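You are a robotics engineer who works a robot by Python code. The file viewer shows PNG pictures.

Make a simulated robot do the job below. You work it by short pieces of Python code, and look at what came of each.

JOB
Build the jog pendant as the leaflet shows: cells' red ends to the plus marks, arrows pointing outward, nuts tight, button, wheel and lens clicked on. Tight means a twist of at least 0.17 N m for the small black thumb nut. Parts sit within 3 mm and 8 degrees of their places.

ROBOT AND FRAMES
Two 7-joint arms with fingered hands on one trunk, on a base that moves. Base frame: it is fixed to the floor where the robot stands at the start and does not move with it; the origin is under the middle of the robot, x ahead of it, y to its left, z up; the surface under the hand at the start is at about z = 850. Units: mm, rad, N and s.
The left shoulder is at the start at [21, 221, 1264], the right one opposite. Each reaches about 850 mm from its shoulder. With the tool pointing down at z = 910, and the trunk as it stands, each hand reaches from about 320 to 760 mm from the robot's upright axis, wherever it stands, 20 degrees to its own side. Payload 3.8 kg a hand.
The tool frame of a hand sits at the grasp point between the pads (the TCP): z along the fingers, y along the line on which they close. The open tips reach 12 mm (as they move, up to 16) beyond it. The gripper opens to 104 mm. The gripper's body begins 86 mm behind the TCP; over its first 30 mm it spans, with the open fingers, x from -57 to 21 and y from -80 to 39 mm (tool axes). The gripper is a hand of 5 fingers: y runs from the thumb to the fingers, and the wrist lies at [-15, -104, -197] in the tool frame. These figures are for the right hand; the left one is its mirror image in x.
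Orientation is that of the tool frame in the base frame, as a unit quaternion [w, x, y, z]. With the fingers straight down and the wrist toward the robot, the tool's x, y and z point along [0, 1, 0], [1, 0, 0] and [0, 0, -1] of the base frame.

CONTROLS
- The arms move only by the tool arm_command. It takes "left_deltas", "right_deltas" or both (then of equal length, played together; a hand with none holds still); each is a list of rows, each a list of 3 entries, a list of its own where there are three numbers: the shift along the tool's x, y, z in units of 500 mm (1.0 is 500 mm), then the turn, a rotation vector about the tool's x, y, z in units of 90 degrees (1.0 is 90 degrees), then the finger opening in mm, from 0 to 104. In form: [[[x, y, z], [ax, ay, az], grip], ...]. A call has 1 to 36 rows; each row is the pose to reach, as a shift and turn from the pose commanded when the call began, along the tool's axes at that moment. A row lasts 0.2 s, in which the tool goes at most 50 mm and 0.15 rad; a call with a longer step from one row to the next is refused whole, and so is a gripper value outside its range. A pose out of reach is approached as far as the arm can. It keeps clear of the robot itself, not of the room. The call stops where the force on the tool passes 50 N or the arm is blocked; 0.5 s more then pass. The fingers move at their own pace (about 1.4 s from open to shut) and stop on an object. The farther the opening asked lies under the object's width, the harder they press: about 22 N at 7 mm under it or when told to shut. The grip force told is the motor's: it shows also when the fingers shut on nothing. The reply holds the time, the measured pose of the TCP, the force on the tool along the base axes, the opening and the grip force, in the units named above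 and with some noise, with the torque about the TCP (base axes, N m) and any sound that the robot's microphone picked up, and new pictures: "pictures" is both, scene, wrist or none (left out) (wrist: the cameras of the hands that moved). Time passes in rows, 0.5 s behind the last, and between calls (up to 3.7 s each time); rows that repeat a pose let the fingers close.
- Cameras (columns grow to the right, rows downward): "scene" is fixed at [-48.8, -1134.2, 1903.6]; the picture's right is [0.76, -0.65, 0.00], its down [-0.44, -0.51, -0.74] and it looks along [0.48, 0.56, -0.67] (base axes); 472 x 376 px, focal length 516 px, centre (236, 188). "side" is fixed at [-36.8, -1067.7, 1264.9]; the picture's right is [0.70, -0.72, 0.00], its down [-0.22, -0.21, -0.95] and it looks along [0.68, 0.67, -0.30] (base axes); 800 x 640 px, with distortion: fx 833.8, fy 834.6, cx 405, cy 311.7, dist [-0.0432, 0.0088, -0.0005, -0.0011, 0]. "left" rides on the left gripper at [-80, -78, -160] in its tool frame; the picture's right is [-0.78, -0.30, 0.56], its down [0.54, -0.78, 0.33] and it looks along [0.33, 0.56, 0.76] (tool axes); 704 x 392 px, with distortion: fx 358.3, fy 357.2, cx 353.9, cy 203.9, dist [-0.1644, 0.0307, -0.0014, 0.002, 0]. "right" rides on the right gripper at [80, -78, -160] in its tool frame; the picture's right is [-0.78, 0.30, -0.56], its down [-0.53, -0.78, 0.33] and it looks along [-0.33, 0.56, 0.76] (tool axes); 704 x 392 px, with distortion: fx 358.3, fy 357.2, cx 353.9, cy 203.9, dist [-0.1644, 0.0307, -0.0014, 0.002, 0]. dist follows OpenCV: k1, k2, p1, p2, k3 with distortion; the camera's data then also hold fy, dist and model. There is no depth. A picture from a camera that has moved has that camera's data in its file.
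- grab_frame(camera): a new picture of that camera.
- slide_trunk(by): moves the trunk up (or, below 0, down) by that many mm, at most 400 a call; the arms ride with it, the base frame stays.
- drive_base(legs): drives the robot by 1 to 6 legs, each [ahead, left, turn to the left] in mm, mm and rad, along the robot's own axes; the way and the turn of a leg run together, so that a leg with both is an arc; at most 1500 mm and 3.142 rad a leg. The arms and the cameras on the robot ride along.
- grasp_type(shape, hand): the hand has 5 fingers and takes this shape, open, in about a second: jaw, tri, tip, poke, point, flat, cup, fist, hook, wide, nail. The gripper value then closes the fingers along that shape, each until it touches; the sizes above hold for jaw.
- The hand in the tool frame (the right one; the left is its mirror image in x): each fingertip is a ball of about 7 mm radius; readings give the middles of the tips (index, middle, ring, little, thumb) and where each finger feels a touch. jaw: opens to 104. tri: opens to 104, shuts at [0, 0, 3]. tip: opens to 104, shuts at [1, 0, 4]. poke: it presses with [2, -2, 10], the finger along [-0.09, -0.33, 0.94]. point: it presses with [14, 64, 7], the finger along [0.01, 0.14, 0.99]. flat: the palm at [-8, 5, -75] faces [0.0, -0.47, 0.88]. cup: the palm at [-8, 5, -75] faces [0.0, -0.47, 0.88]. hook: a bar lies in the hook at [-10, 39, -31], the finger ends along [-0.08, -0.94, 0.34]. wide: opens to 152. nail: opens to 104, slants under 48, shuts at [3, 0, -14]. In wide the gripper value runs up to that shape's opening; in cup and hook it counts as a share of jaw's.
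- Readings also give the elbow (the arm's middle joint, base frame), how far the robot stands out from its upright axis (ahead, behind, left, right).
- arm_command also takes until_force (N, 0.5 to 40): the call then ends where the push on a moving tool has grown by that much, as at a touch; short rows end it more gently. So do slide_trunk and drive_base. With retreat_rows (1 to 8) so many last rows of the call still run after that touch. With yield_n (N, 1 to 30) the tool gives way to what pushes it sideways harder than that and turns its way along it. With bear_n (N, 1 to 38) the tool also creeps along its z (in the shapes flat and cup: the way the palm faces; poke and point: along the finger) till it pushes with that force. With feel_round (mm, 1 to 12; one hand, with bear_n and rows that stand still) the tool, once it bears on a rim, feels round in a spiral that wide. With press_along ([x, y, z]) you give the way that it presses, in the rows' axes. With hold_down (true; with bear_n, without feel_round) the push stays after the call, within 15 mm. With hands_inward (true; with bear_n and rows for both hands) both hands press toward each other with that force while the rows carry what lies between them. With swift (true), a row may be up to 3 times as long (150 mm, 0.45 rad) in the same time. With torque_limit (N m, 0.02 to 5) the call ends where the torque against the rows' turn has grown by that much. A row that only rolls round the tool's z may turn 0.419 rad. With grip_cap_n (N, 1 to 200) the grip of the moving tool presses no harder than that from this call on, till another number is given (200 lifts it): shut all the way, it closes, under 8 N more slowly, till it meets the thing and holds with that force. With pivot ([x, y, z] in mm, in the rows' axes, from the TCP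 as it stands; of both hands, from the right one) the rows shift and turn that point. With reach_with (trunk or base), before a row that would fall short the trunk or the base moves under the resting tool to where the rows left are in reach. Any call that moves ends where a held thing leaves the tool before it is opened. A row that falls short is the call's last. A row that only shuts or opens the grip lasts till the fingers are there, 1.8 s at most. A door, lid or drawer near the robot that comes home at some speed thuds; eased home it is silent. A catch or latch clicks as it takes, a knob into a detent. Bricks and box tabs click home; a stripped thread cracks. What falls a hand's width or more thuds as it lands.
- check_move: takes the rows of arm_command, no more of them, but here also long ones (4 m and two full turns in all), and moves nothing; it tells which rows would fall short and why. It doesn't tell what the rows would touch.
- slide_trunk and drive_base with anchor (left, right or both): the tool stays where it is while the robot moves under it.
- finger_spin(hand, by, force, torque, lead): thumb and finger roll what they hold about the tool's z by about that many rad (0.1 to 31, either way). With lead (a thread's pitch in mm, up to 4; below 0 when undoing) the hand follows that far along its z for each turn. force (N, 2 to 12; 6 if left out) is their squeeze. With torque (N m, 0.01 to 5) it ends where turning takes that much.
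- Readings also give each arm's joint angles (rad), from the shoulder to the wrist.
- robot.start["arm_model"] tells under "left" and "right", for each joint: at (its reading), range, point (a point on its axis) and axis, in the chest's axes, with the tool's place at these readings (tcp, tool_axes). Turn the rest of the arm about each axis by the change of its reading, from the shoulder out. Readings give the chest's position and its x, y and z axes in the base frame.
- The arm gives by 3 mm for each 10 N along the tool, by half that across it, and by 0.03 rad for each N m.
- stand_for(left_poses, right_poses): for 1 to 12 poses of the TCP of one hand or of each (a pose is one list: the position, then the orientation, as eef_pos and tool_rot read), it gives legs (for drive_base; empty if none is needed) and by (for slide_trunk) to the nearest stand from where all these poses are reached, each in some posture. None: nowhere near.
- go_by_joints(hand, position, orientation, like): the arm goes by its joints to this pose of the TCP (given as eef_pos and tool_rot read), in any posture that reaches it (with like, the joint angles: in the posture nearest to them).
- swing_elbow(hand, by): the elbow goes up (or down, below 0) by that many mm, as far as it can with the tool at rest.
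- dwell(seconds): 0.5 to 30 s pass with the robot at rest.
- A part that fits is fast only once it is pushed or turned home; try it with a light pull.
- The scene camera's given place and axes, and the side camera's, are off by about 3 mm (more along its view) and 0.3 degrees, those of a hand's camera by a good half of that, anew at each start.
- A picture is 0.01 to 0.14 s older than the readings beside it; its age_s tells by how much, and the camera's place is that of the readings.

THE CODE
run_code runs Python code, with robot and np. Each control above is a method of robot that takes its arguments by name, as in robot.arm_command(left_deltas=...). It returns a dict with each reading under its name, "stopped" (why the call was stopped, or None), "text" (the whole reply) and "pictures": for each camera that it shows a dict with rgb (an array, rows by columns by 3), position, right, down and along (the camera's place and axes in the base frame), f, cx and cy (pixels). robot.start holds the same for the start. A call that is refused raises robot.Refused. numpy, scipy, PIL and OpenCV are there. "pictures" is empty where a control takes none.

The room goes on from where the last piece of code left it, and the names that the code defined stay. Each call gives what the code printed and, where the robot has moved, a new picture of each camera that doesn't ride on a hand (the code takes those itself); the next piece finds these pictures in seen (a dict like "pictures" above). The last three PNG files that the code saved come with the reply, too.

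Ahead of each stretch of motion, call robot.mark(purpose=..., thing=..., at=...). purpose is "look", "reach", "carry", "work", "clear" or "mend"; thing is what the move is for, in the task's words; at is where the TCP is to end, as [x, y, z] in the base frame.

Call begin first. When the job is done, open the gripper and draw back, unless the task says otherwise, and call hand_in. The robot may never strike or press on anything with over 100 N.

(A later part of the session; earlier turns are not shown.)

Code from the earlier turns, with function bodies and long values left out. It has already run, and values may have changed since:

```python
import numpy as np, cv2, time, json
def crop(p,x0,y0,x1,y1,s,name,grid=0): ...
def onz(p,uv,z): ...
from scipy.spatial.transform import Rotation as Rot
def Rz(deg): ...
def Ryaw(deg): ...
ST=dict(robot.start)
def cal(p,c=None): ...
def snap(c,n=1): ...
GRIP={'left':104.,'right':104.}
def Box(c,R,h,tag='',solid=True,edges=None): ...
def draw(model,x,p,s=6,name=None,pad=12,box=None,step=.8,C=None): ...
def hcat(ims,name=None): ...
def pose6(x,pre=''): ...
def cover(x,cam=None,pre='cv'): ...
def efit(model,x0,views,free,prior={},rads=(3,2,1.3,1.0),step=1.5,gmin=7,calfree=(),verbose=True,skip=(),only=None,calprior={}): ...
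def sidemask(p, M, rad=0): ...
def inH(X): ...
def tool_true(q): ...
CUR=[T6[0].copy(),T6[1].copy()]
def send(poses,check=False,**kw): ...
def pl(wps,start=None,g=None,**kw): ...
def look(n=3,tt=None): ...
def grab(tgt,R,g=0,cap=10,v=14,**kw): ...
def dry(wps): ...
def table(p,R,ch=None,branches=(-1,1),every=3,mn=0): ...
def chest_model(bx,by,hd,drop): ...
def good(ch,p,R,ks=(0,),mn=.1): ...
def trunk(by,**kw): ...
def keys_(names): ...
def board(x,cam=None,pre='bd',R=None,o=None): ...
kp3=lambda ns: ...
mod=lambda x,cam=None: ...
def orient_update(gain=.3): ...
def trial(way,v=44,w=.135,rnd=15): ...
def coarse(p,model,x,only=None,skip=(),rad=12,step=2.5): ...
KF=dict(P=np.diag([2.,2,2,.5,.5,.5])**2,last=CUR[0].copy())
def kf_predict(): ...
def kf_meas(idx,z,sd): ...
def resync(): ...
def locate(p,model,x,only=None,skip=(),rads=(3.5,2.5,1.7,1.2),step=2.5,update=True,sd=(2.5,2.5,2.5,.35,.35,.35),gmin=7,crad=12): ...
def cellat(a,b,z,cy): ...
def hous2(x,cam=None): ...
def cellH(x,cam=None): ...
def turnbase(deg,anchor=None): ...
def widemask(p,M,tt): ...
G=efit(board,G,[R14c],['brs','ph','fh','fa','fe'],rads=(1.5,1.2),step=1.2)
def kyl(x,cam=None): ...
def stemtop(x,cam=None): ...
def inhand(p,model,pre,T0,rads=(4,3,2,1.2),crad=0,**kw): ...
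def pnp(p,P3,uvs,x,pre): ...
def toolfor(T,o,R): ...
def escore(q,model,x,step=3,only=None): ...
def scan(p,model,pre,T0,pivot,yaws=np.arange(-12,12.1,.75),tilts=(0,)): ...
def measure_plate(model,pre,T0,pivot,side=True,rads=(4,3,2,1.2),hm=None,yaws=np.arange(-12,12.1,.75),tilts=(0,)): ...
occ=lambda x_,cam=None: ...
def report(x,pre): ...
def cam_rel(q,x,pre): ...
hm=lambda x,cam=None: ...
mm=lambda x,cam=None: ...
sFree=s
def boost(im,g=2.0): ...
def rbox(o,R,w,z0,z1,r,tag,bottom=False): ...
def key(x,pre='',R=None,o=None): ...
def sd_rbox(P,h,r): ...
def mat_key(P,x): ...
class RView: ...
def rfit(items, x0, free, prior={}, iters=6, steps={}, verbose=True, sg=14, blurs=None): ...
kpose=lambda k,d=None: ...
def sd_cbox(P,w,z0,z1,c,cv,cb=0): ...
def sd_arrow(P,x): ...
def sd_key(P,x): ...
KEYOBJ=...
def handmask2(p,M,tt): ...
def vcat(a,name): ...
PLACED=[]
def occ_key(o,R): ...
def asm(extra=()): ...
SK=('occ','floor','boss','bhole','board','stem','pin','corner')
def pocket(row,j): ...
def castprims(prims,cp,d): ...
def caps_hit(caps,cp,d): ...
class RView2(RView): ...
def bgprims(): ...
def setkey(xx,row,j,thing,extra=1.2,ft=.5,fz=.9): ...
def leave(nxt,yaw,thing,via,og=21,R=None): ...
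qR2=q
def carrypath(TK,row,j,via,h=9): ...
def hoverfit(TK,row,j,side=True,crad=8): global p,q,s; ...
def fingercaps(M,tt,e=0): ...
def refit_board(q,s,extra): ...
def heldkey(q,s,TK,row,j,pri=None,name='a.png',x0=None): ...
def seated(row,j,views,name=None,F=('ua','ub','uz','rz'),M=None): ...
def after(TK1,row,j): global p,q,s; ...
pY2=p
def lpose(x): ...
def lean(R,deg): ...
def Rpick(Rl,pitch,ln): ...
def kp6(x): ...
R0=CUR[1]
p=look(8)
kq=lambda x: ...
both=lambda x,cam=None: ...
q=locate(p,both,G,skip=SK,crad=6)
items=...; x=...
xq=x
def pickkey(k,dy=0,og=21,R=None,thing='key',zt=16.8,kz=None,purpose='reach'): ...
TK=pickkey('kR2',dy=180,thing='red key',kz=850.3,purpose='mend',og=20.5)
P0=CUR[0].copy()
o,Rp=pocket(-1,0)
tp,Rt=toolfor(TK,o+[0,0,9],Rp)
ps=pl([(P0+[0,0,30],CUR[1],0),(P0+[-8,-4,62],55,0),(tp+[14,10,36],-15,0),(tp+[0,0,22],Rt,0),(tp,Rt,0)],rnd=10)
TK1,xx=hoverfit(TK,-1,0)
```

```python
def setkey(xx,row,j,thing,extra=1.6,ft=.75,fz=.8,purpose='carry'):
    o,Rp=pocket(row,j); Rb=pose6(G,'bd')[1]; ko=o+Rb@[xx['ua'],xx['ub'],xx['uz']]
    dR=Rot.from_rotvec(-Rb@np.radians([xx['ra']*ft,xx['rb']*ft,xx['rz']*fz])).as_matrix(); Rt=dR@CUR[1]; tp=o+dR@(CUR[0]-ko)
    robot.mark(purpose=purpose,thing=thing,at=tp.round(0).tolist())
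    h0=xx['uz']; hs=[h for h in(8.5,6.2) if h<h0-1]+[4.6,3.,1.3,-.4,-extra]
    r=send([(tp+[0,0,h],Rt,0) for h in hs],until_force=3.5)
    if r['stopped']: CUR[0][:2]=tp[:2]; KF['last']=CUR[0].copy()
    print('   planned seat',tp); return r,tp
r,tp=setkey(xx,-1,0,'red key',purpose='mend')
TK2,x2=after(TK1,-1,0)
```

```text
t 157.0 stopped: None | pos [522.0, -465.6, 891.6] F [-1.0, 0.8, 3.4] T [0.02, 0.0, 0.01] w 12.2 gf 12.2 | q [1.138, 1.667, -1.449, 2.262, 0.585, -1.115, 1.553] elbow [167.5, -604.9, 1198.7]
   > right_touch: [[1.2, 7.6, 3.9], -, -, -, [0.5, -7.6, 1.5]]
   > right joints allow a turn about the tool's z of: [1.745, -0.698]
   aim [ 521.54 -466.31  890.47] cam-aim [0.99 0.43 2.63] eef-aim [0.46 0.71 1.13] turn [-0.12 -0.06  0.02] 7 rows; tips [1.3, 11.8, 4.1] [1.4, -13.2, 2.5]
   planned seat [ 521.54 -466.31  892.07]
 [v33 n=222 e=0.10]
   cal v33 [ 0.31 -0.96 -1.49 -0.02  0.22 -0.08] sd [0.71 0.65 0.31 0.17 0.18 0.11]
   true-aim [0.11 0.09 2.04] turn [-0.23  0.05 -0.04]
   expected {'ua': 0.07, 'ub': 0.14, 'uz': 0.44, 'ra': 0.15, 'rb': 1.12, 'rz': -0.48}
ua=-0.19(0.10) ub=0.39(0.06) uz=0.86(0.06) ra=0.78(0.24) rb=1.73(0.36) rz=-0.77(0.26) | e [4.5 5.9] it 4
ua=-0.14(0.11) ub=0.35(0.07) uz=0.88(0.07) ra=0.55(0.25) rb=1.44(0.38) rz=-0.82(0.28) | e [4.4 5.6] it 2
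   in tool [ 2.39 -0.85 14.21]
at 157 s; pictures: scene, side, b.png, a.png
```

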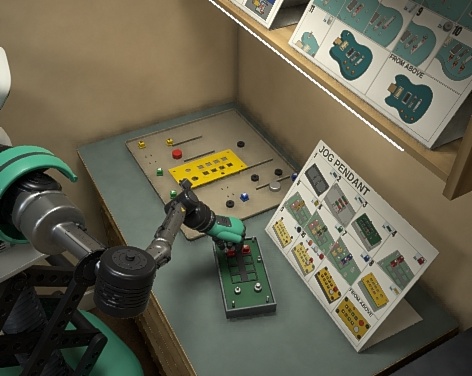

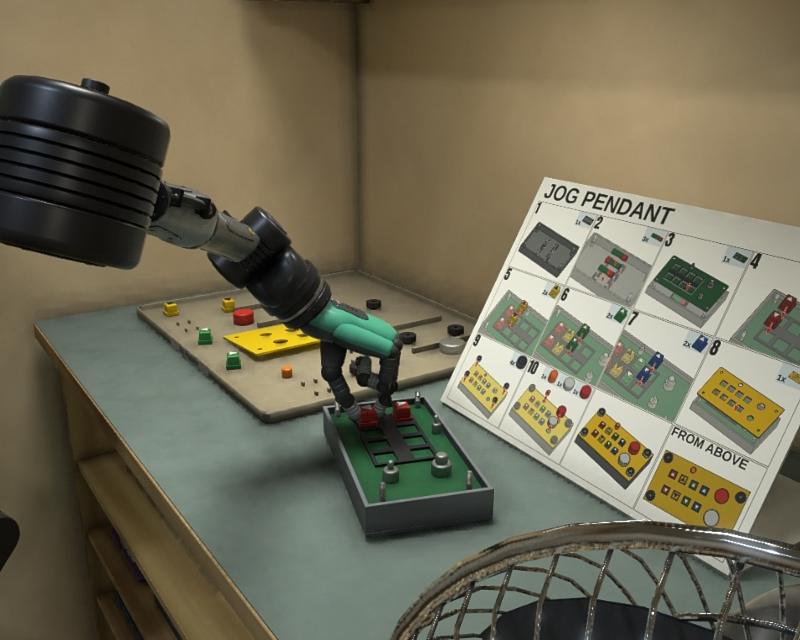

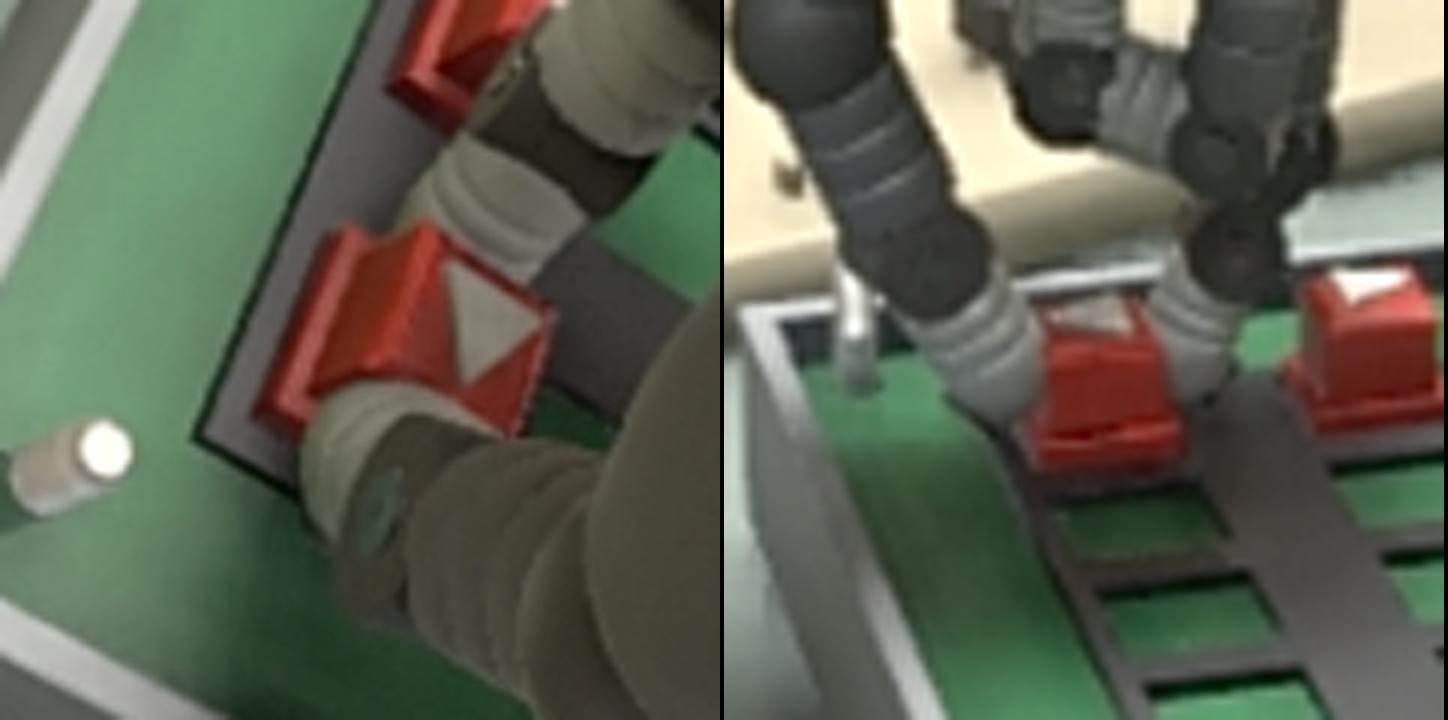

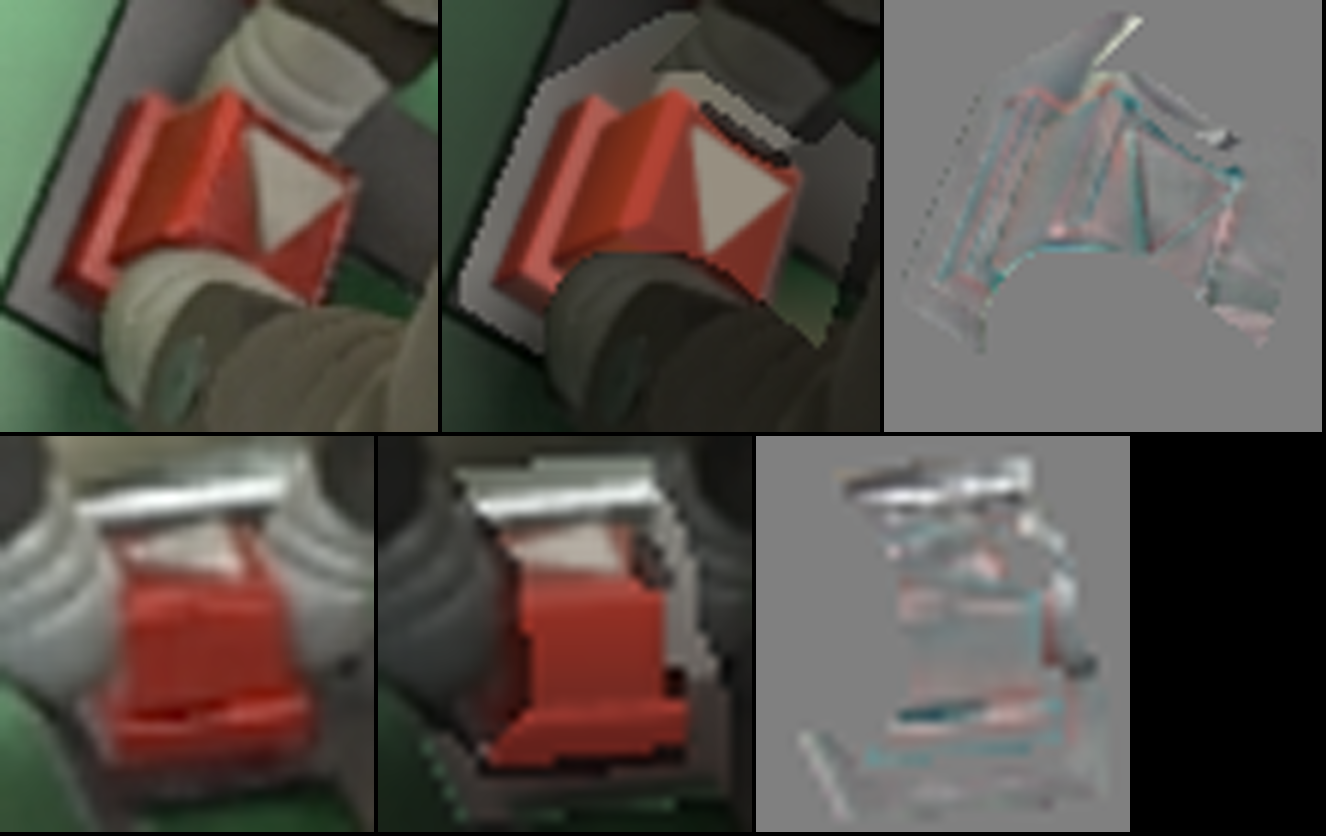

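```python
def release(og=23,up=.8,shift=0,thing='key'):
    P0=CUR[0]+[0,0,up]; R0=CUR[1]
    robot.mark(purpose='clear',thing=thing,at=(P0+[0,0,25]).round(0).tolist())
    r=send([(P0,R0,0),(P0,R0,og)]); print('   touch',r.get('right_touch')); return r
r=release(thing='red key')
p=look(4); s=snap('side',6)
hcat([crop(boost(p['rgb'],1.3),270,210,390,330,6,'tmp_.jpg'),crop(boost(s['rgb'],1.3),325,365,415,455,8,'tmp_.jpg')],'b.png')
# the rib beside the yellow key, from the pictures already taken
def rib(x,cam=None):
    R=Rz(x['rba']); o=np.array([x['rbx'],x['rby'],(856.6+x['rbz'])/2]); return [Box(o+R@[x['rbl']/2,0,0],R,[x['rbl']/2,x['rbw'],(x['rbz']-856.6)/2],'rib')]
pY=dict(pY2); pY['raw']=dict(pY2['raw'],position=pY2['raw']['position']+[3.2,-1.67,.83]); pY=cal(pY)
print(onz(qR2,np.array([[167,35],[172,37],[166,26],[172,30]],float),856.6),onz(qR2,np.array([[166,26],[172,30]],float),863))
x=dict(G,rbx=690.,rby=26.,rba=-12.,rbz=863.,rbl=110.,rbw=2.5)
x=efit(rib,x,[qR2,sFree,pY],['rbx','rby','rba','rbz','rbw','rbl'],rads=(5,3,2,1.2),prior=dict(rba=1,rbw=.6,rbz=1.5))
hcat([draw(rib,x,qR2,s=6,box=[120,0,230,60]),draw(rib,x,pY,s=6,box=[280,250,450,360])],'a.png')
ok_,Rk=kpose('kY2')(G); print('rib start in key frame',Rk.T@(np.array([x['rbx'],x['rby'],x['rbz']])-ok_))
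```

```text
t 158.7 stopped: None | pos [521.1, -464.9, 891.3] F [-1.0, 0.8, 0.5] T [0.01, 0.0, -0.04] w 20.8 gf 0.0 | q [1.136, 1.665, -1.45, 2.262, 0.581, -1.115, 1.555] elbow [165.7, -602.6, 1196.5]
   > right joints allow a turn about the tool's z of: [1.745, -0.698]
   aim [ 521.65 -466.22  893.31] cam-aim [ 0.14  0.02 -2.31] eef-aim [-0.55  1.32 -2.01] turn [-0.07 -0.04 -0.  ] 2 rows; tips [-0.5, 18.9, 5.4] [1.4, -17.0, 2.0]
   touch None
[[689.85  26.8  856.6 ]
 [690.43  23.29 856.6 ]
 [696.87  31.14 856.6 ]
 [696.25  26.2  856.6 ]] [[690.7   29.21 863.  ]
 [690.1   24.42 863.  ]]
rbx=690.38(0.14) rby=26.68(0.10) rba=-12.30(0.23) rbz=864.48(0.17) rbw=2.70(0.07) rbl=107.69(0.67) [v26 n=66 e=0.09] [side n=134 e=0.25] [cur n=21 e=0.29]
rib start in key frame [13.97  4.23  7.78]
at 159 s; pictures: scene, side, b.png, a.png
```

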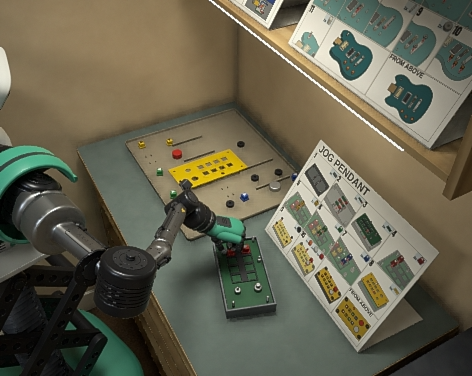

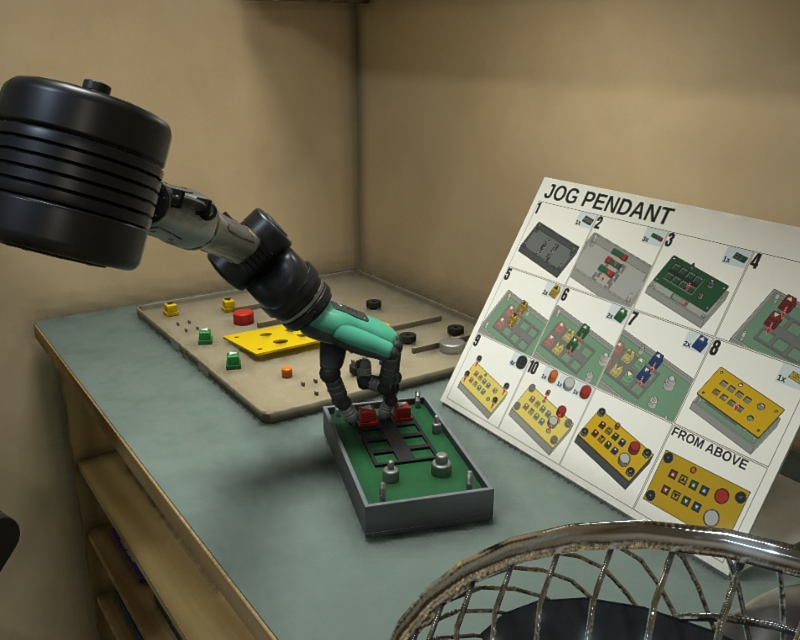

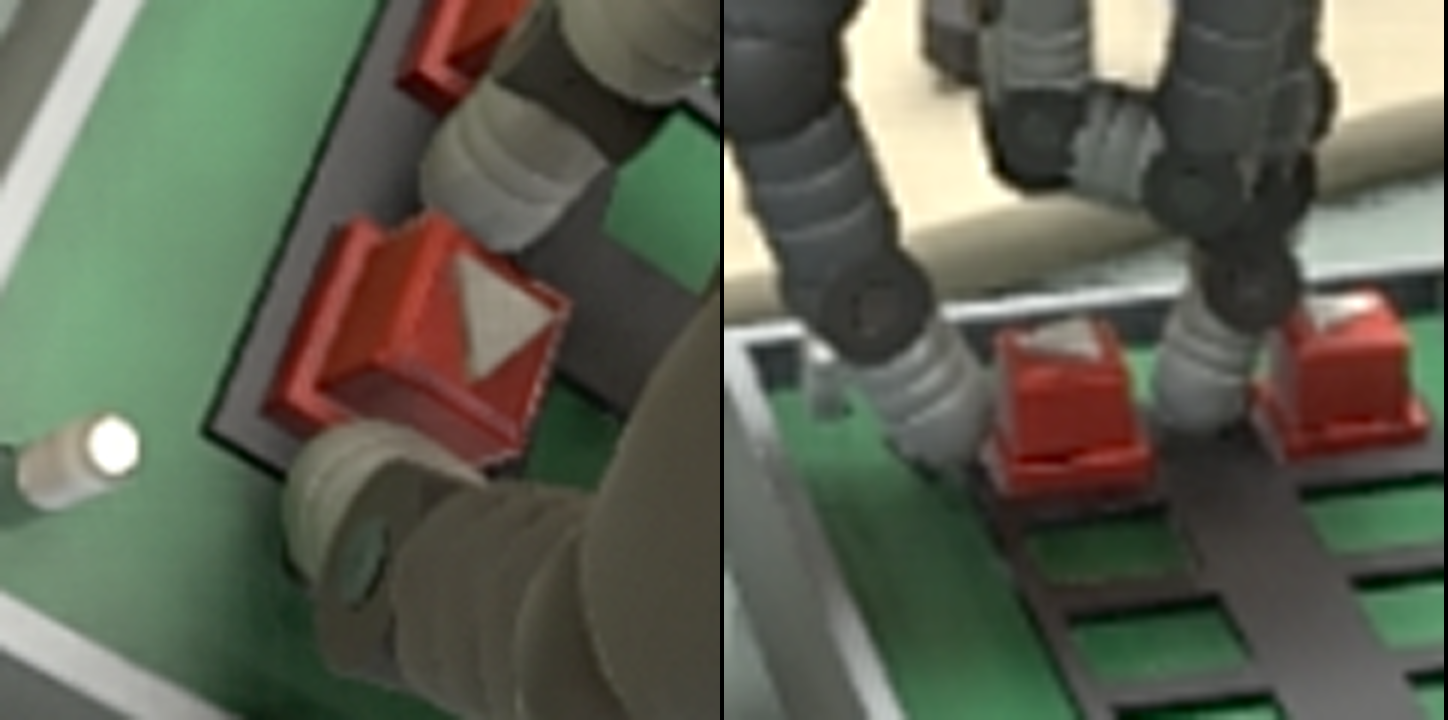

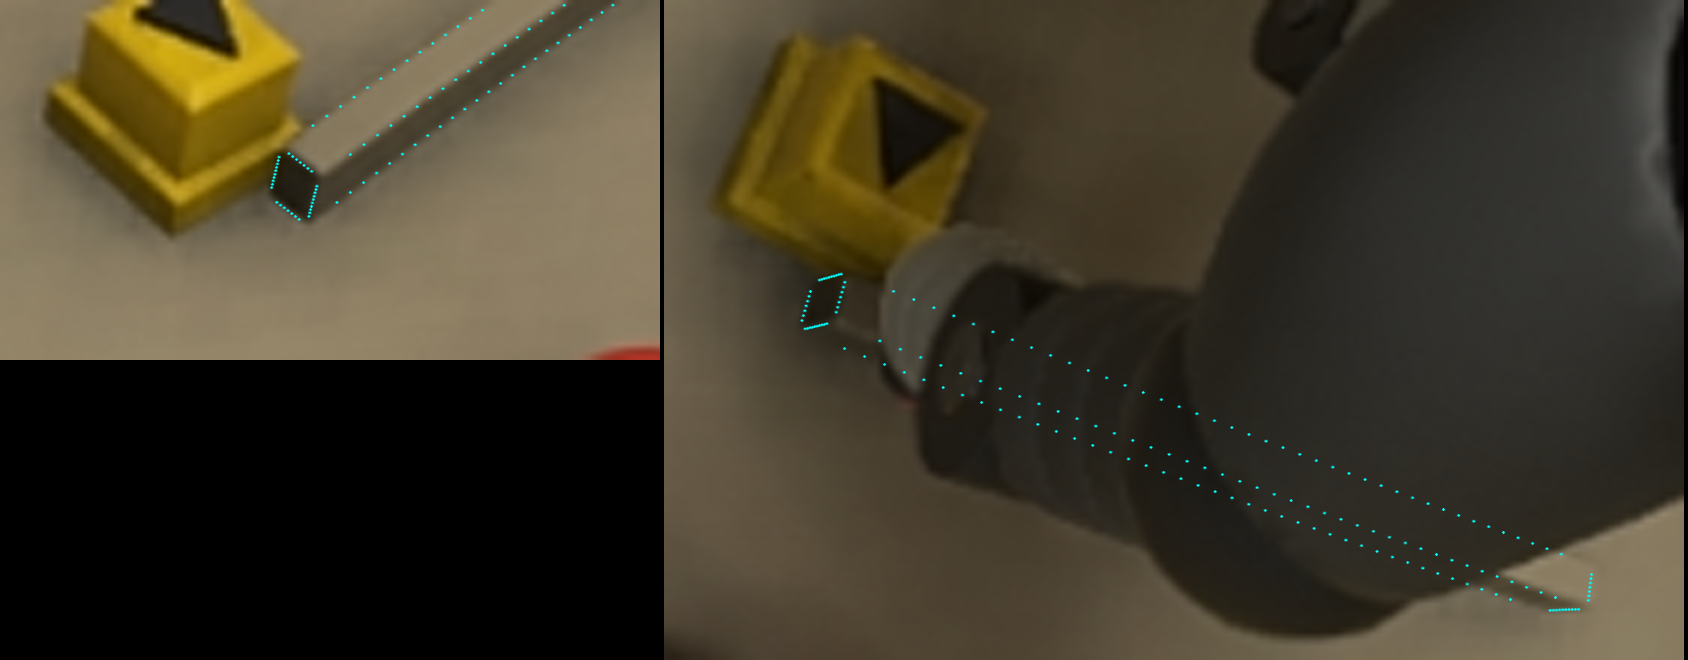

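```python
def leave(nxt,yaw,thing,via,R=None,og=26):
    P0=CUR[0].copy(); R0=CUR[1].copy(); R=Ryaw(yaw) if R is None else R; g=GRIP['right']
    ps=[(P0+[0,0,5],R0,g),(P0+[0,0,14],R0,g+1.5),(P0+[0,0,28],R0,g+3)]
    robot.mark(purpose='reach',thing=thing,at=np.round(nxt,0).tolist())
    ps+=pl([(P0+[0,8,44],R0,g+3)]+via+[(np.array(nxt)+[0,-8,16],R,og),(np.array(nxt,float),R,og)],start=(ps[-1][0],R0),g=g+3,rnd=12)
    r=send(ps,check=True); resync(); return r
def checkkeys(s):
    for i,(row,j) in enumerate(SLOTS):
        x=seated(row,j,[s],F=('ua','uz','rz'))
def traykey(k,others=(),useloc=False):
    global p,s,q
    p=look(8); s=snap('side',8); M=CUR
    if useloc: p=locate(p,cover,G,crad=8); M=p['T']
    x=dict(G,dx=0.,dy=0.,dz=0.); nm=[k]+list(others); sd=.4 if useloc else 1.2
    for it in range(3):
        items=[(RView2(p,*kpose(n,'d')(x),KEYOBJ,x,M if n==k else None,ST['right_fingertips'],cell=9,pad=7 if it==0 else 4),kpose(n,'d')) for n in nm]
        x=rfit(items,x,['dx','dy','dz']+[n+'a' for n in nm],steps={n+'a':1.5 for n in nm},iters=5,prior=dict(dx=(0,3),dy=(0,3),dz=(0,sd)),sg=[45,22,16][it],verbose=it>0)
    G[k+'a']=x[k+'a']; CUR[0]=CUR[0]-[x['dx'],x['dy'],x['dz']]; KF['last']=CUR[0].copy()
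    a=items[0][0].show(6,1.4); b=crop(s,310,380,470,500,5,'tmp_.jpg'); vcat([a,b],'b.png'); crop(p,0,0,704,392,2,'a.png')
PLACED.append(pocket(-1,0)); SLOTS=[(1,0),(-1,0)]
r=leave([690,42,901],72,'yellow key',[([575,-280,950],15,26),([660,-50,940],62,26)])
traykey('kY2',['kY1']); checkkeys(s)
```

```text
t 163.5 stopped: None | pos [691.1, 42.3, 899.9] F [-0.2, 0.2, 0.3] T [-0.01, 0.0, 0.0] w 29.2 gf 0.1 | q [1.395, 0.028, -1.326, 0.705, 1.585, -0.967, -0.628] elbow [413.8, -263.6, 1127.3]
   > right joints allow a turn about the tool's z of: [1.745, -0.175]
   aim [690.  42. 901.] cam-aim [ 2.91  0.21 -0.14] eef-aim [ 1.1  0.3 -1.1] turn [0.1  0.07 0.06] 21 rows; tips [0.6, 19.6, 3.9] [0.7, -21.6, 2.7]
dx=-2.24(0.03) dy=0.57(0.05) dz=-2.07(0.10) kY2a=-101.50(0.56) kY1a=-13.15(0.22) | e [ 7.6 10.6] it 4
dx=-4.15(0.03) dy=0.20(0.03) dz=-1.03(0.07) kY2a=-107.81(0.30) kY1a=-12.39(0.17) | e [4.6 5.9] it 4
ua=0.69(0.05) uz=0.76(0.04) rz=0.51(0.48) | e [7.8] it 3
ua=0.39(0.05) uz=0.94(0.04) rz=0.20(0.42) | e [8.4] it 3
at 164 s; pictures: scene, side, b.png, a.png
```

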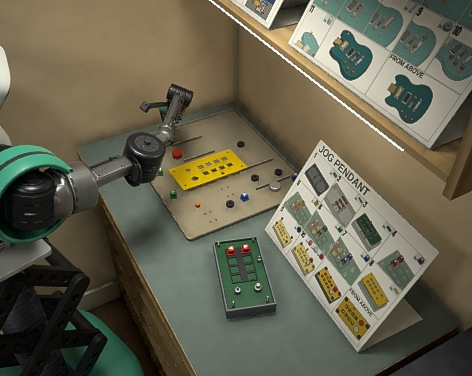

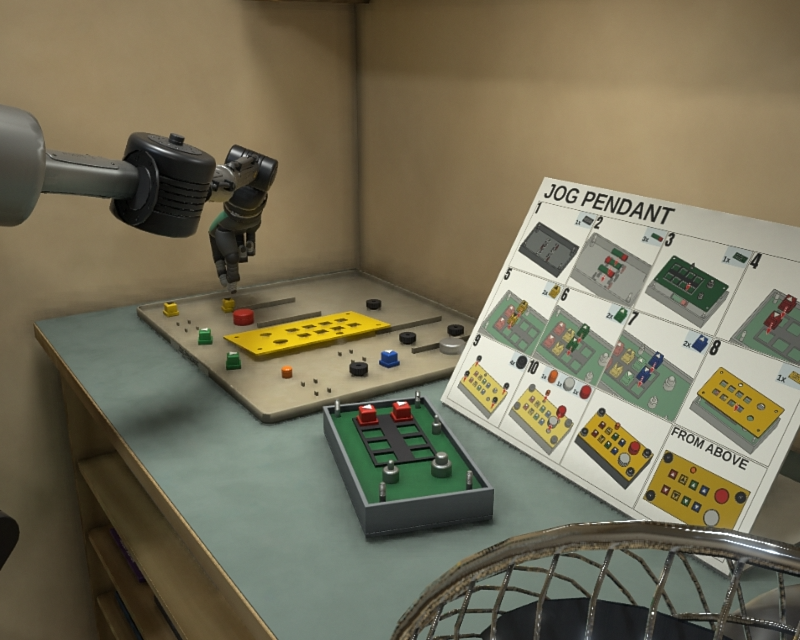

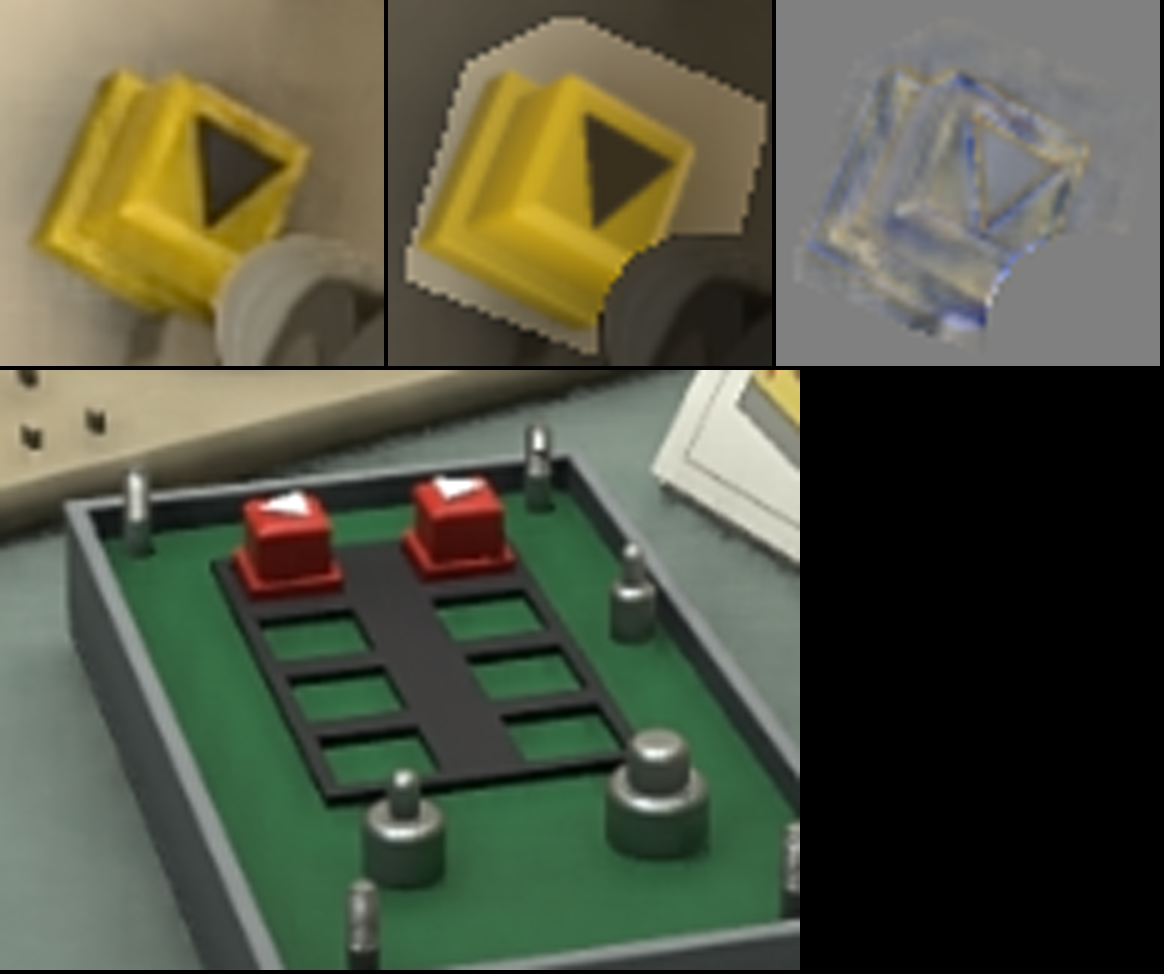

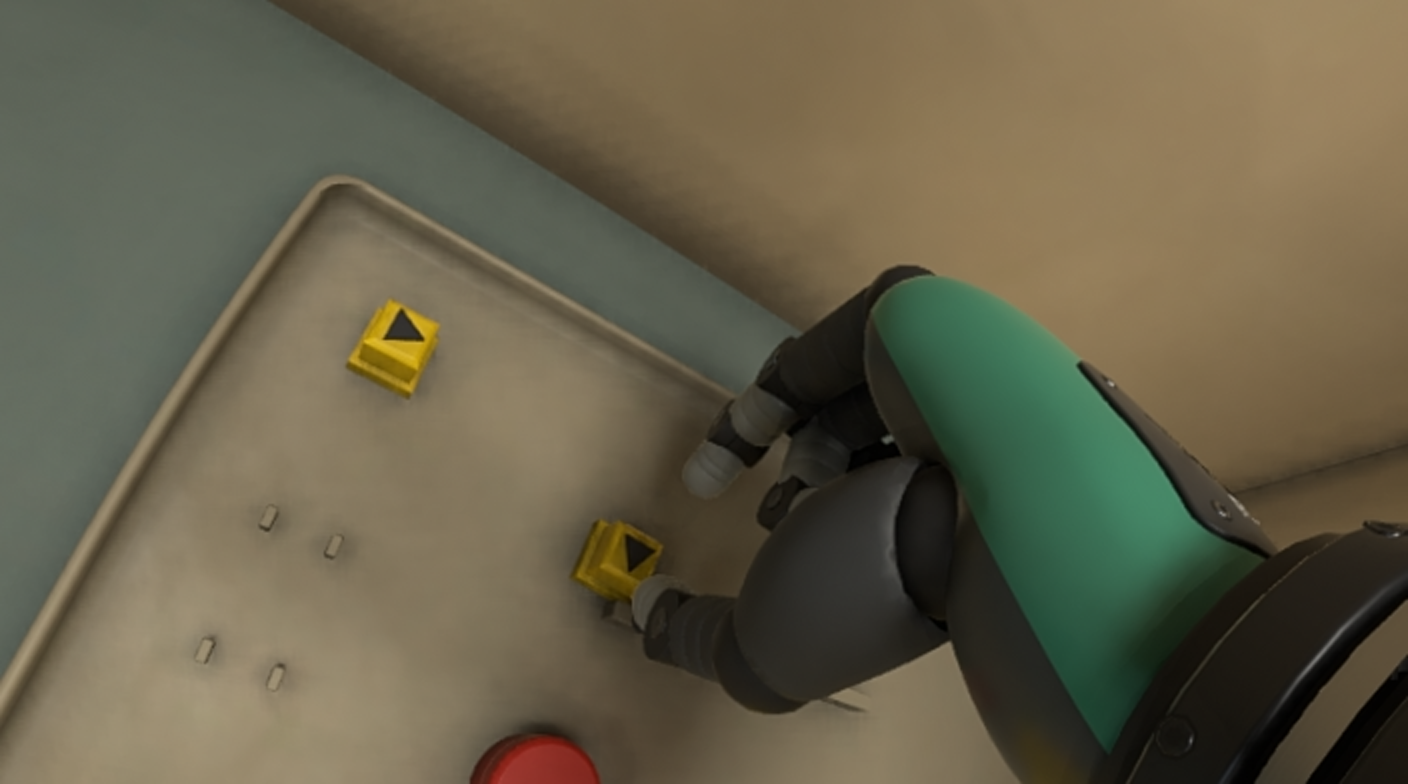

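```python
def pickkey(k,dy=0,og=22,R=None,thing='key',zt=17.2,kz=None,purpose='reach',ox=0.):
    ok_,Rk=kpose(k)(G if kz is None else dict(G,kz=kz)); R=Ryaw(G[k+'a']+dy) if R is None else R; tgt=ok_+[0,0,zt-3.3]-R@[.4-ox,-.3,3.3]
    robot.mark(purpose=purpose,thing=thing,at=tgt.round(0).tolist())
    ps=pl([(tgt+[0,0,14],R,og),(tgt,R,og)],v=12,rnd=6,g=og)
    r=send(ps+[ps[-1],(tgt,R,0),(tgt,R,0)],grip_cap_n=12); t=r['right_touch']
    assert t[0] and t[4] and 6<r['right_grip_width']<18
    o_=R.T@(ok_-tgt); o_[1]+=(t[0][1]+t[4][1])/4+.3; o_[0]+=1.3; o_[2]-=1.2
    return (o_,CUR[1].T@Rk)
def leave(nxt,yaw,thing,via,R=None,og=28):
    P0=CUR[0].copy(); R0=CUR[1].copy(); R=Ryaw(yaw) if R is None else R; g=GRIP['right']
    ps=[(P0+[0,0,5],R0,g),(P0+[0,0,14],R0,g),(P0+[0,0,28],R0,g)]
    robot.mark(purpose='reach',thing=thing,at=np.round(nxt,0).tolist())
    ps+=pl([(P0+[0,8,44],R0,og)]+[(a,b,og) for a,b in via]+[(np.array(nxt)+[0,-8,16],R,og),(np.array(nxt,float),R,og)],start=(ps[-1][0],R0),g=og,rnd=12)
    r=send(ps,check=True); resync(); return r
def carry(TK,row,j,via,thing,h=9):
    tp,ps=carrypath(TK,row,j,[(a,b,0) for a,b in via],h)
    robot.mark(purpose='carry',thing=thing,at=(tp-[0,0,h]).round(0).tolist())
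    r=send(ps,check=True); resync(); return r
TK=pickkey('kY2',dy=180,thing='yellow key',ox=1.5,zt=17.6)
r=carry(TK,-1,1,[([672,0,930],65),([580,-280,952],15)],'yellow key')
TK1,xx=hoverfit(TK,-1,1)
```

```text
t 166.1 stopped: None | pos [686.3, 43.0, 871.9] F [-0.6, 0.4, -0.3] T [0.01, 0.02, -0.01] w 12.3 gf 12.0 | q [1.346, 0.023, -1.328, 0.696, 1.566, -0.927, -0.646] elbow [411.5, -261.7, 1110.5]
   > right_mean force: [-0.22, 0.02, 0.1]
   > right_touch: [[1.3, 7.9, 4.4], -, -, -, [-0.5, -8.3, 2.5]]
   > right joints allow a turn about the tool's z of: [1.745, -0.175]
   aim [689.67  41.89 874.3 ] cam-aim [-3.28  1.42 -1.57] eef-aim [-3.37  1.11 -2.4 ] turn [ 0.06  0.07 -0.23] 7 rows; tips [1.4, 11.8, 3.5] [0.1, -12.7, 2.2]
t 170.9 stopped: None | pos [504.2, -487.6, 899.2] F [0.1, 0.6, 0.7] T [0.0, -0.01, -0.01] w 12.5 gf 11.8 | q [1.253, 1.756, -1.536, 2.26, 0.705, -1.068, 1.45] elbow [139.8, -604.5, 1206.8]
   > right_touch: [[0.5, 8.0, 3.9], -, -, -, [-0.1, -7.9, 2.7]]
   > right joints allow a turn about the tool's z of: [1.92, -0.698]
   aim [ 508.37 -488.93  902.77] cam-aim [-4.65 -0.49 -2.5 ] eef-aim [-4.17  1.33 -3.57] turn [-0.2   0.04  0.31] 18 rows; tips [1.4, 11.8, 3.5] [0.5, -12.8, 2.5]
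 [v34 n=313 e=0.17]
   cal v34 [-1.89  2.89  0.77  0.08  0.04 -0.38] sd [0.75 0.48 0.22 0.12 0.18 0.06]
   true-aim [-2.01  0.62 -2.35] turn [-0.17  0.15  0.32]
   expected {'ua': -3.8, 'ub': -1.61, 'uz': 5.24, 'ra': -0.2, 'rb': 0.04, 'rz': 0.3}
ua=-3.53(0.08) ub=-2.25(0.07) uz=5.26(0.07) ra=2.27(0.24) rb=2.40(0.27) rz=0.88(0.24) | e [6.3 7.2] it 4
ua=-3.50(0.09) ub=-2.28(0.08) uz=5.25(0.08) ra=2.16(0.28) rb=2.32(0.31) rz=1.01(0.28) | e [5.9 7.3] it 2
   in tool [-0.47  0.2  16.4 ]
at 171 s; pictures: scene, side, b.png, a.png
```

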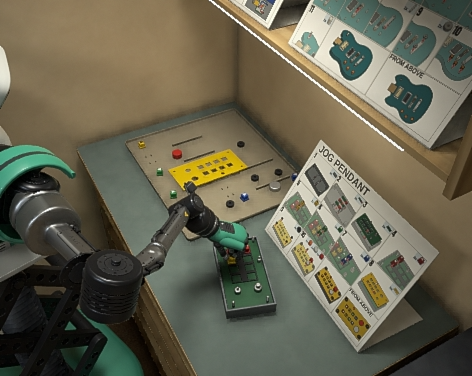

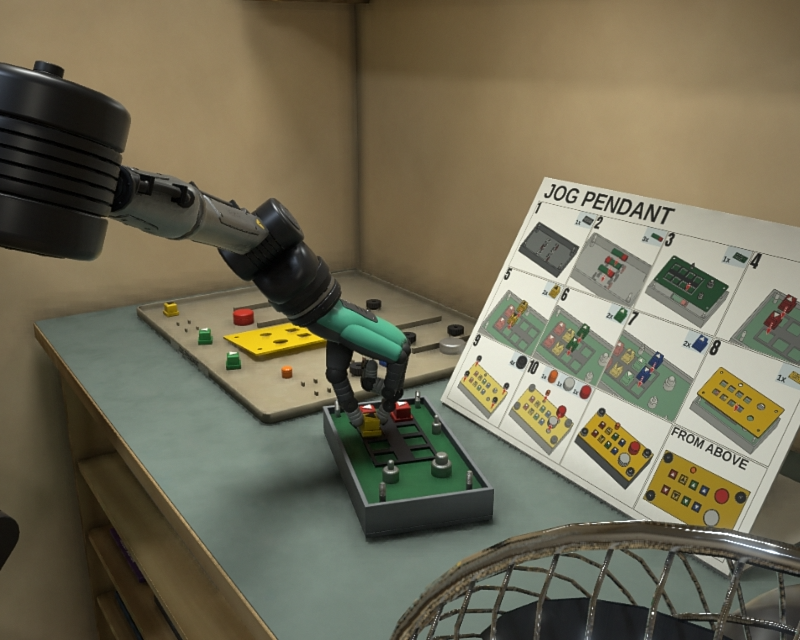

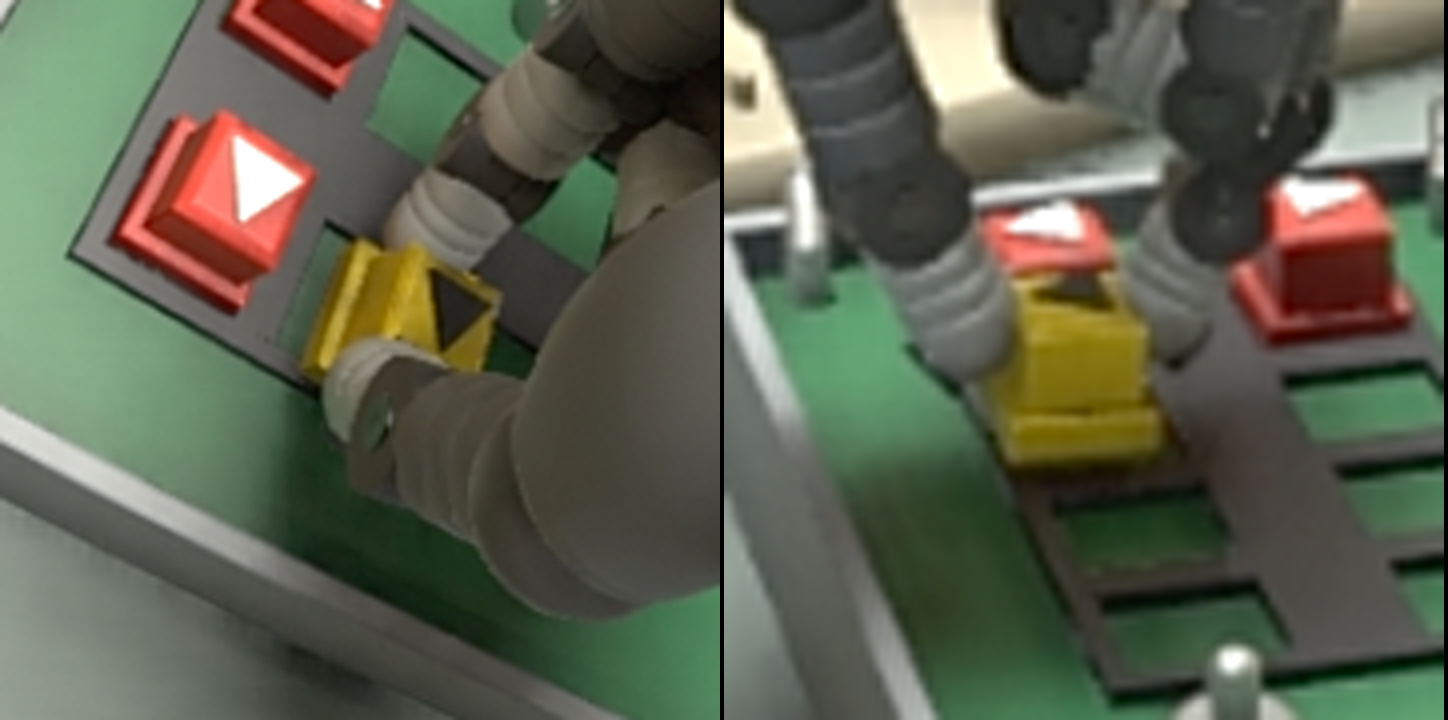

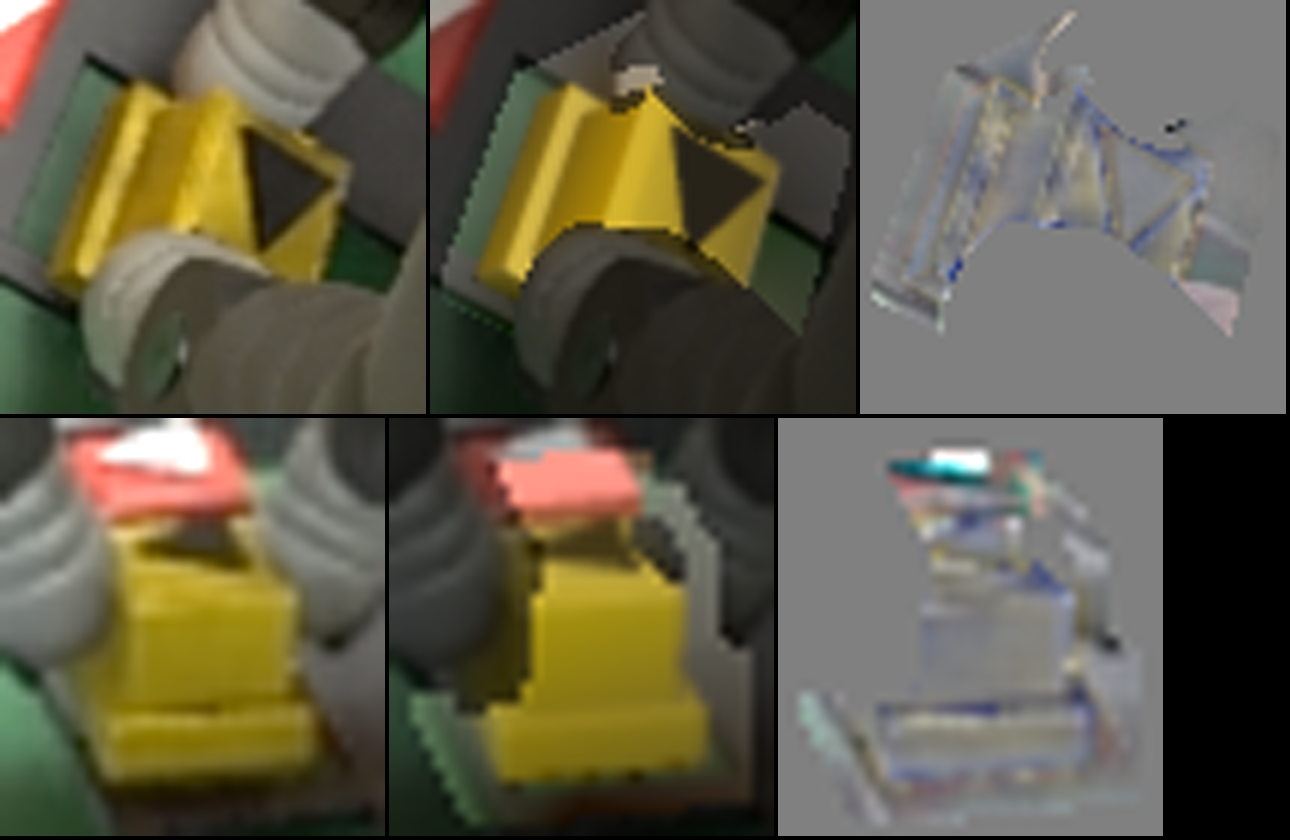

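```python
def setkey(xx,row,j,thing,extra=1.5,ft=.75,fz=.8,purpose='carry'):
    o,Rp=pocket(row,j); Rb=pose6(G,'bd')[1]; ko=o+Rb@[xx['ua'],xx['ub'],xx['uz']]
    dR=Rot.from_rotvec(-Rb@np.radians([xx['ra']*ft,xx['rb']*ft,xx['rz']*fz])).as_matrix(); Rt=dR@CUR[1]; tp=o+dR@(CUR[0]-ko)
    robot.mark(purpose=purpose,thing=thing,at=tp.round(0).tolist())
    h0=xx['uz']; hs=([h0-2.5] if h0>10 else [])+([6.5] if h0>7.2 else [max(h0,5.2)])+[4.7,3.2,1.4,-.3,-extra]
    r=send([(tp+[0,0,h],Rt,0) for h in hs],until_force=3.5)
    if r['stopped']: CUR[0][:2]=tp[:2]; KF['last']=CUR[0].copy()
    print('   planned seat',tp); return r,tp
r,tp=setkey(xx,-1,1,'yellow key')
TK2,x2=after(TK1,-1,1)
```

```text
t 172.3 stopped: None | pos [506.6, -486.3, 894.3] F [0.2, 0.0, 1.6] T [-0.06, 0.0, -0.01] w 12.5 gf 11.9 | q [1.239, 1.721, -1.545, 2.257, 0.637, -1.108, 1.508] elbow [152.3, -605.3, 1202.3]
   > right_touch: [[0.2, 8.3, 3.5], -, -, -, [0.1, -7.9, 3.0]]
   > right joints allow a turn about the tool's z of: [1.745, -0.698]
   aim [ 508.31 -487.5   892.23] cam-aim [ 1.42 -1.08  0.77] eef-aim [-1.71  1.2   2.07] turn [ 0.02 -0.08  0.23] 6 rows; tips [1.4, 11.8, 3.5] [0.5, -12.8, 2.5]
   planned seat [ 508.31 -487.5   893.73]
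 [v35 n=300 e=0.18]
   cal v35 [ 0.49  0.62 -0.5   0.4   0.1   0.  ] sd [0.65 0.41 0.21 0.11 0.16 0.06]
   true-aim [ 0.46 -0.45  0.91] turn [-0.16 -0.32  0.2 ]
   expected {'ua': 0.75, 'ub': -0.07, 'uz': -0.59, 'ra': 0.84, 'rb': 0.16, 'rz': 0.06}
ua=0.48(0.10) ub=-0.17(0.09) uz=-0.07(0.07) ra=-0.30(0.29) rb=0.07(0.34) rz=0.17(0.29) | e [4.9 7. ] it 3
ua=0.46(0.11) ub=-0.18(0.09) uz=-0.05(0.08) ra=-0.35(0.31) rb=0.12(0.36) rz=0.08(0.32) | e [4.9 6.9] it 0
   in tool [-0.59 -0.06 15.86]
at 172 s; pictures: scene, side, b.png, a.png
```

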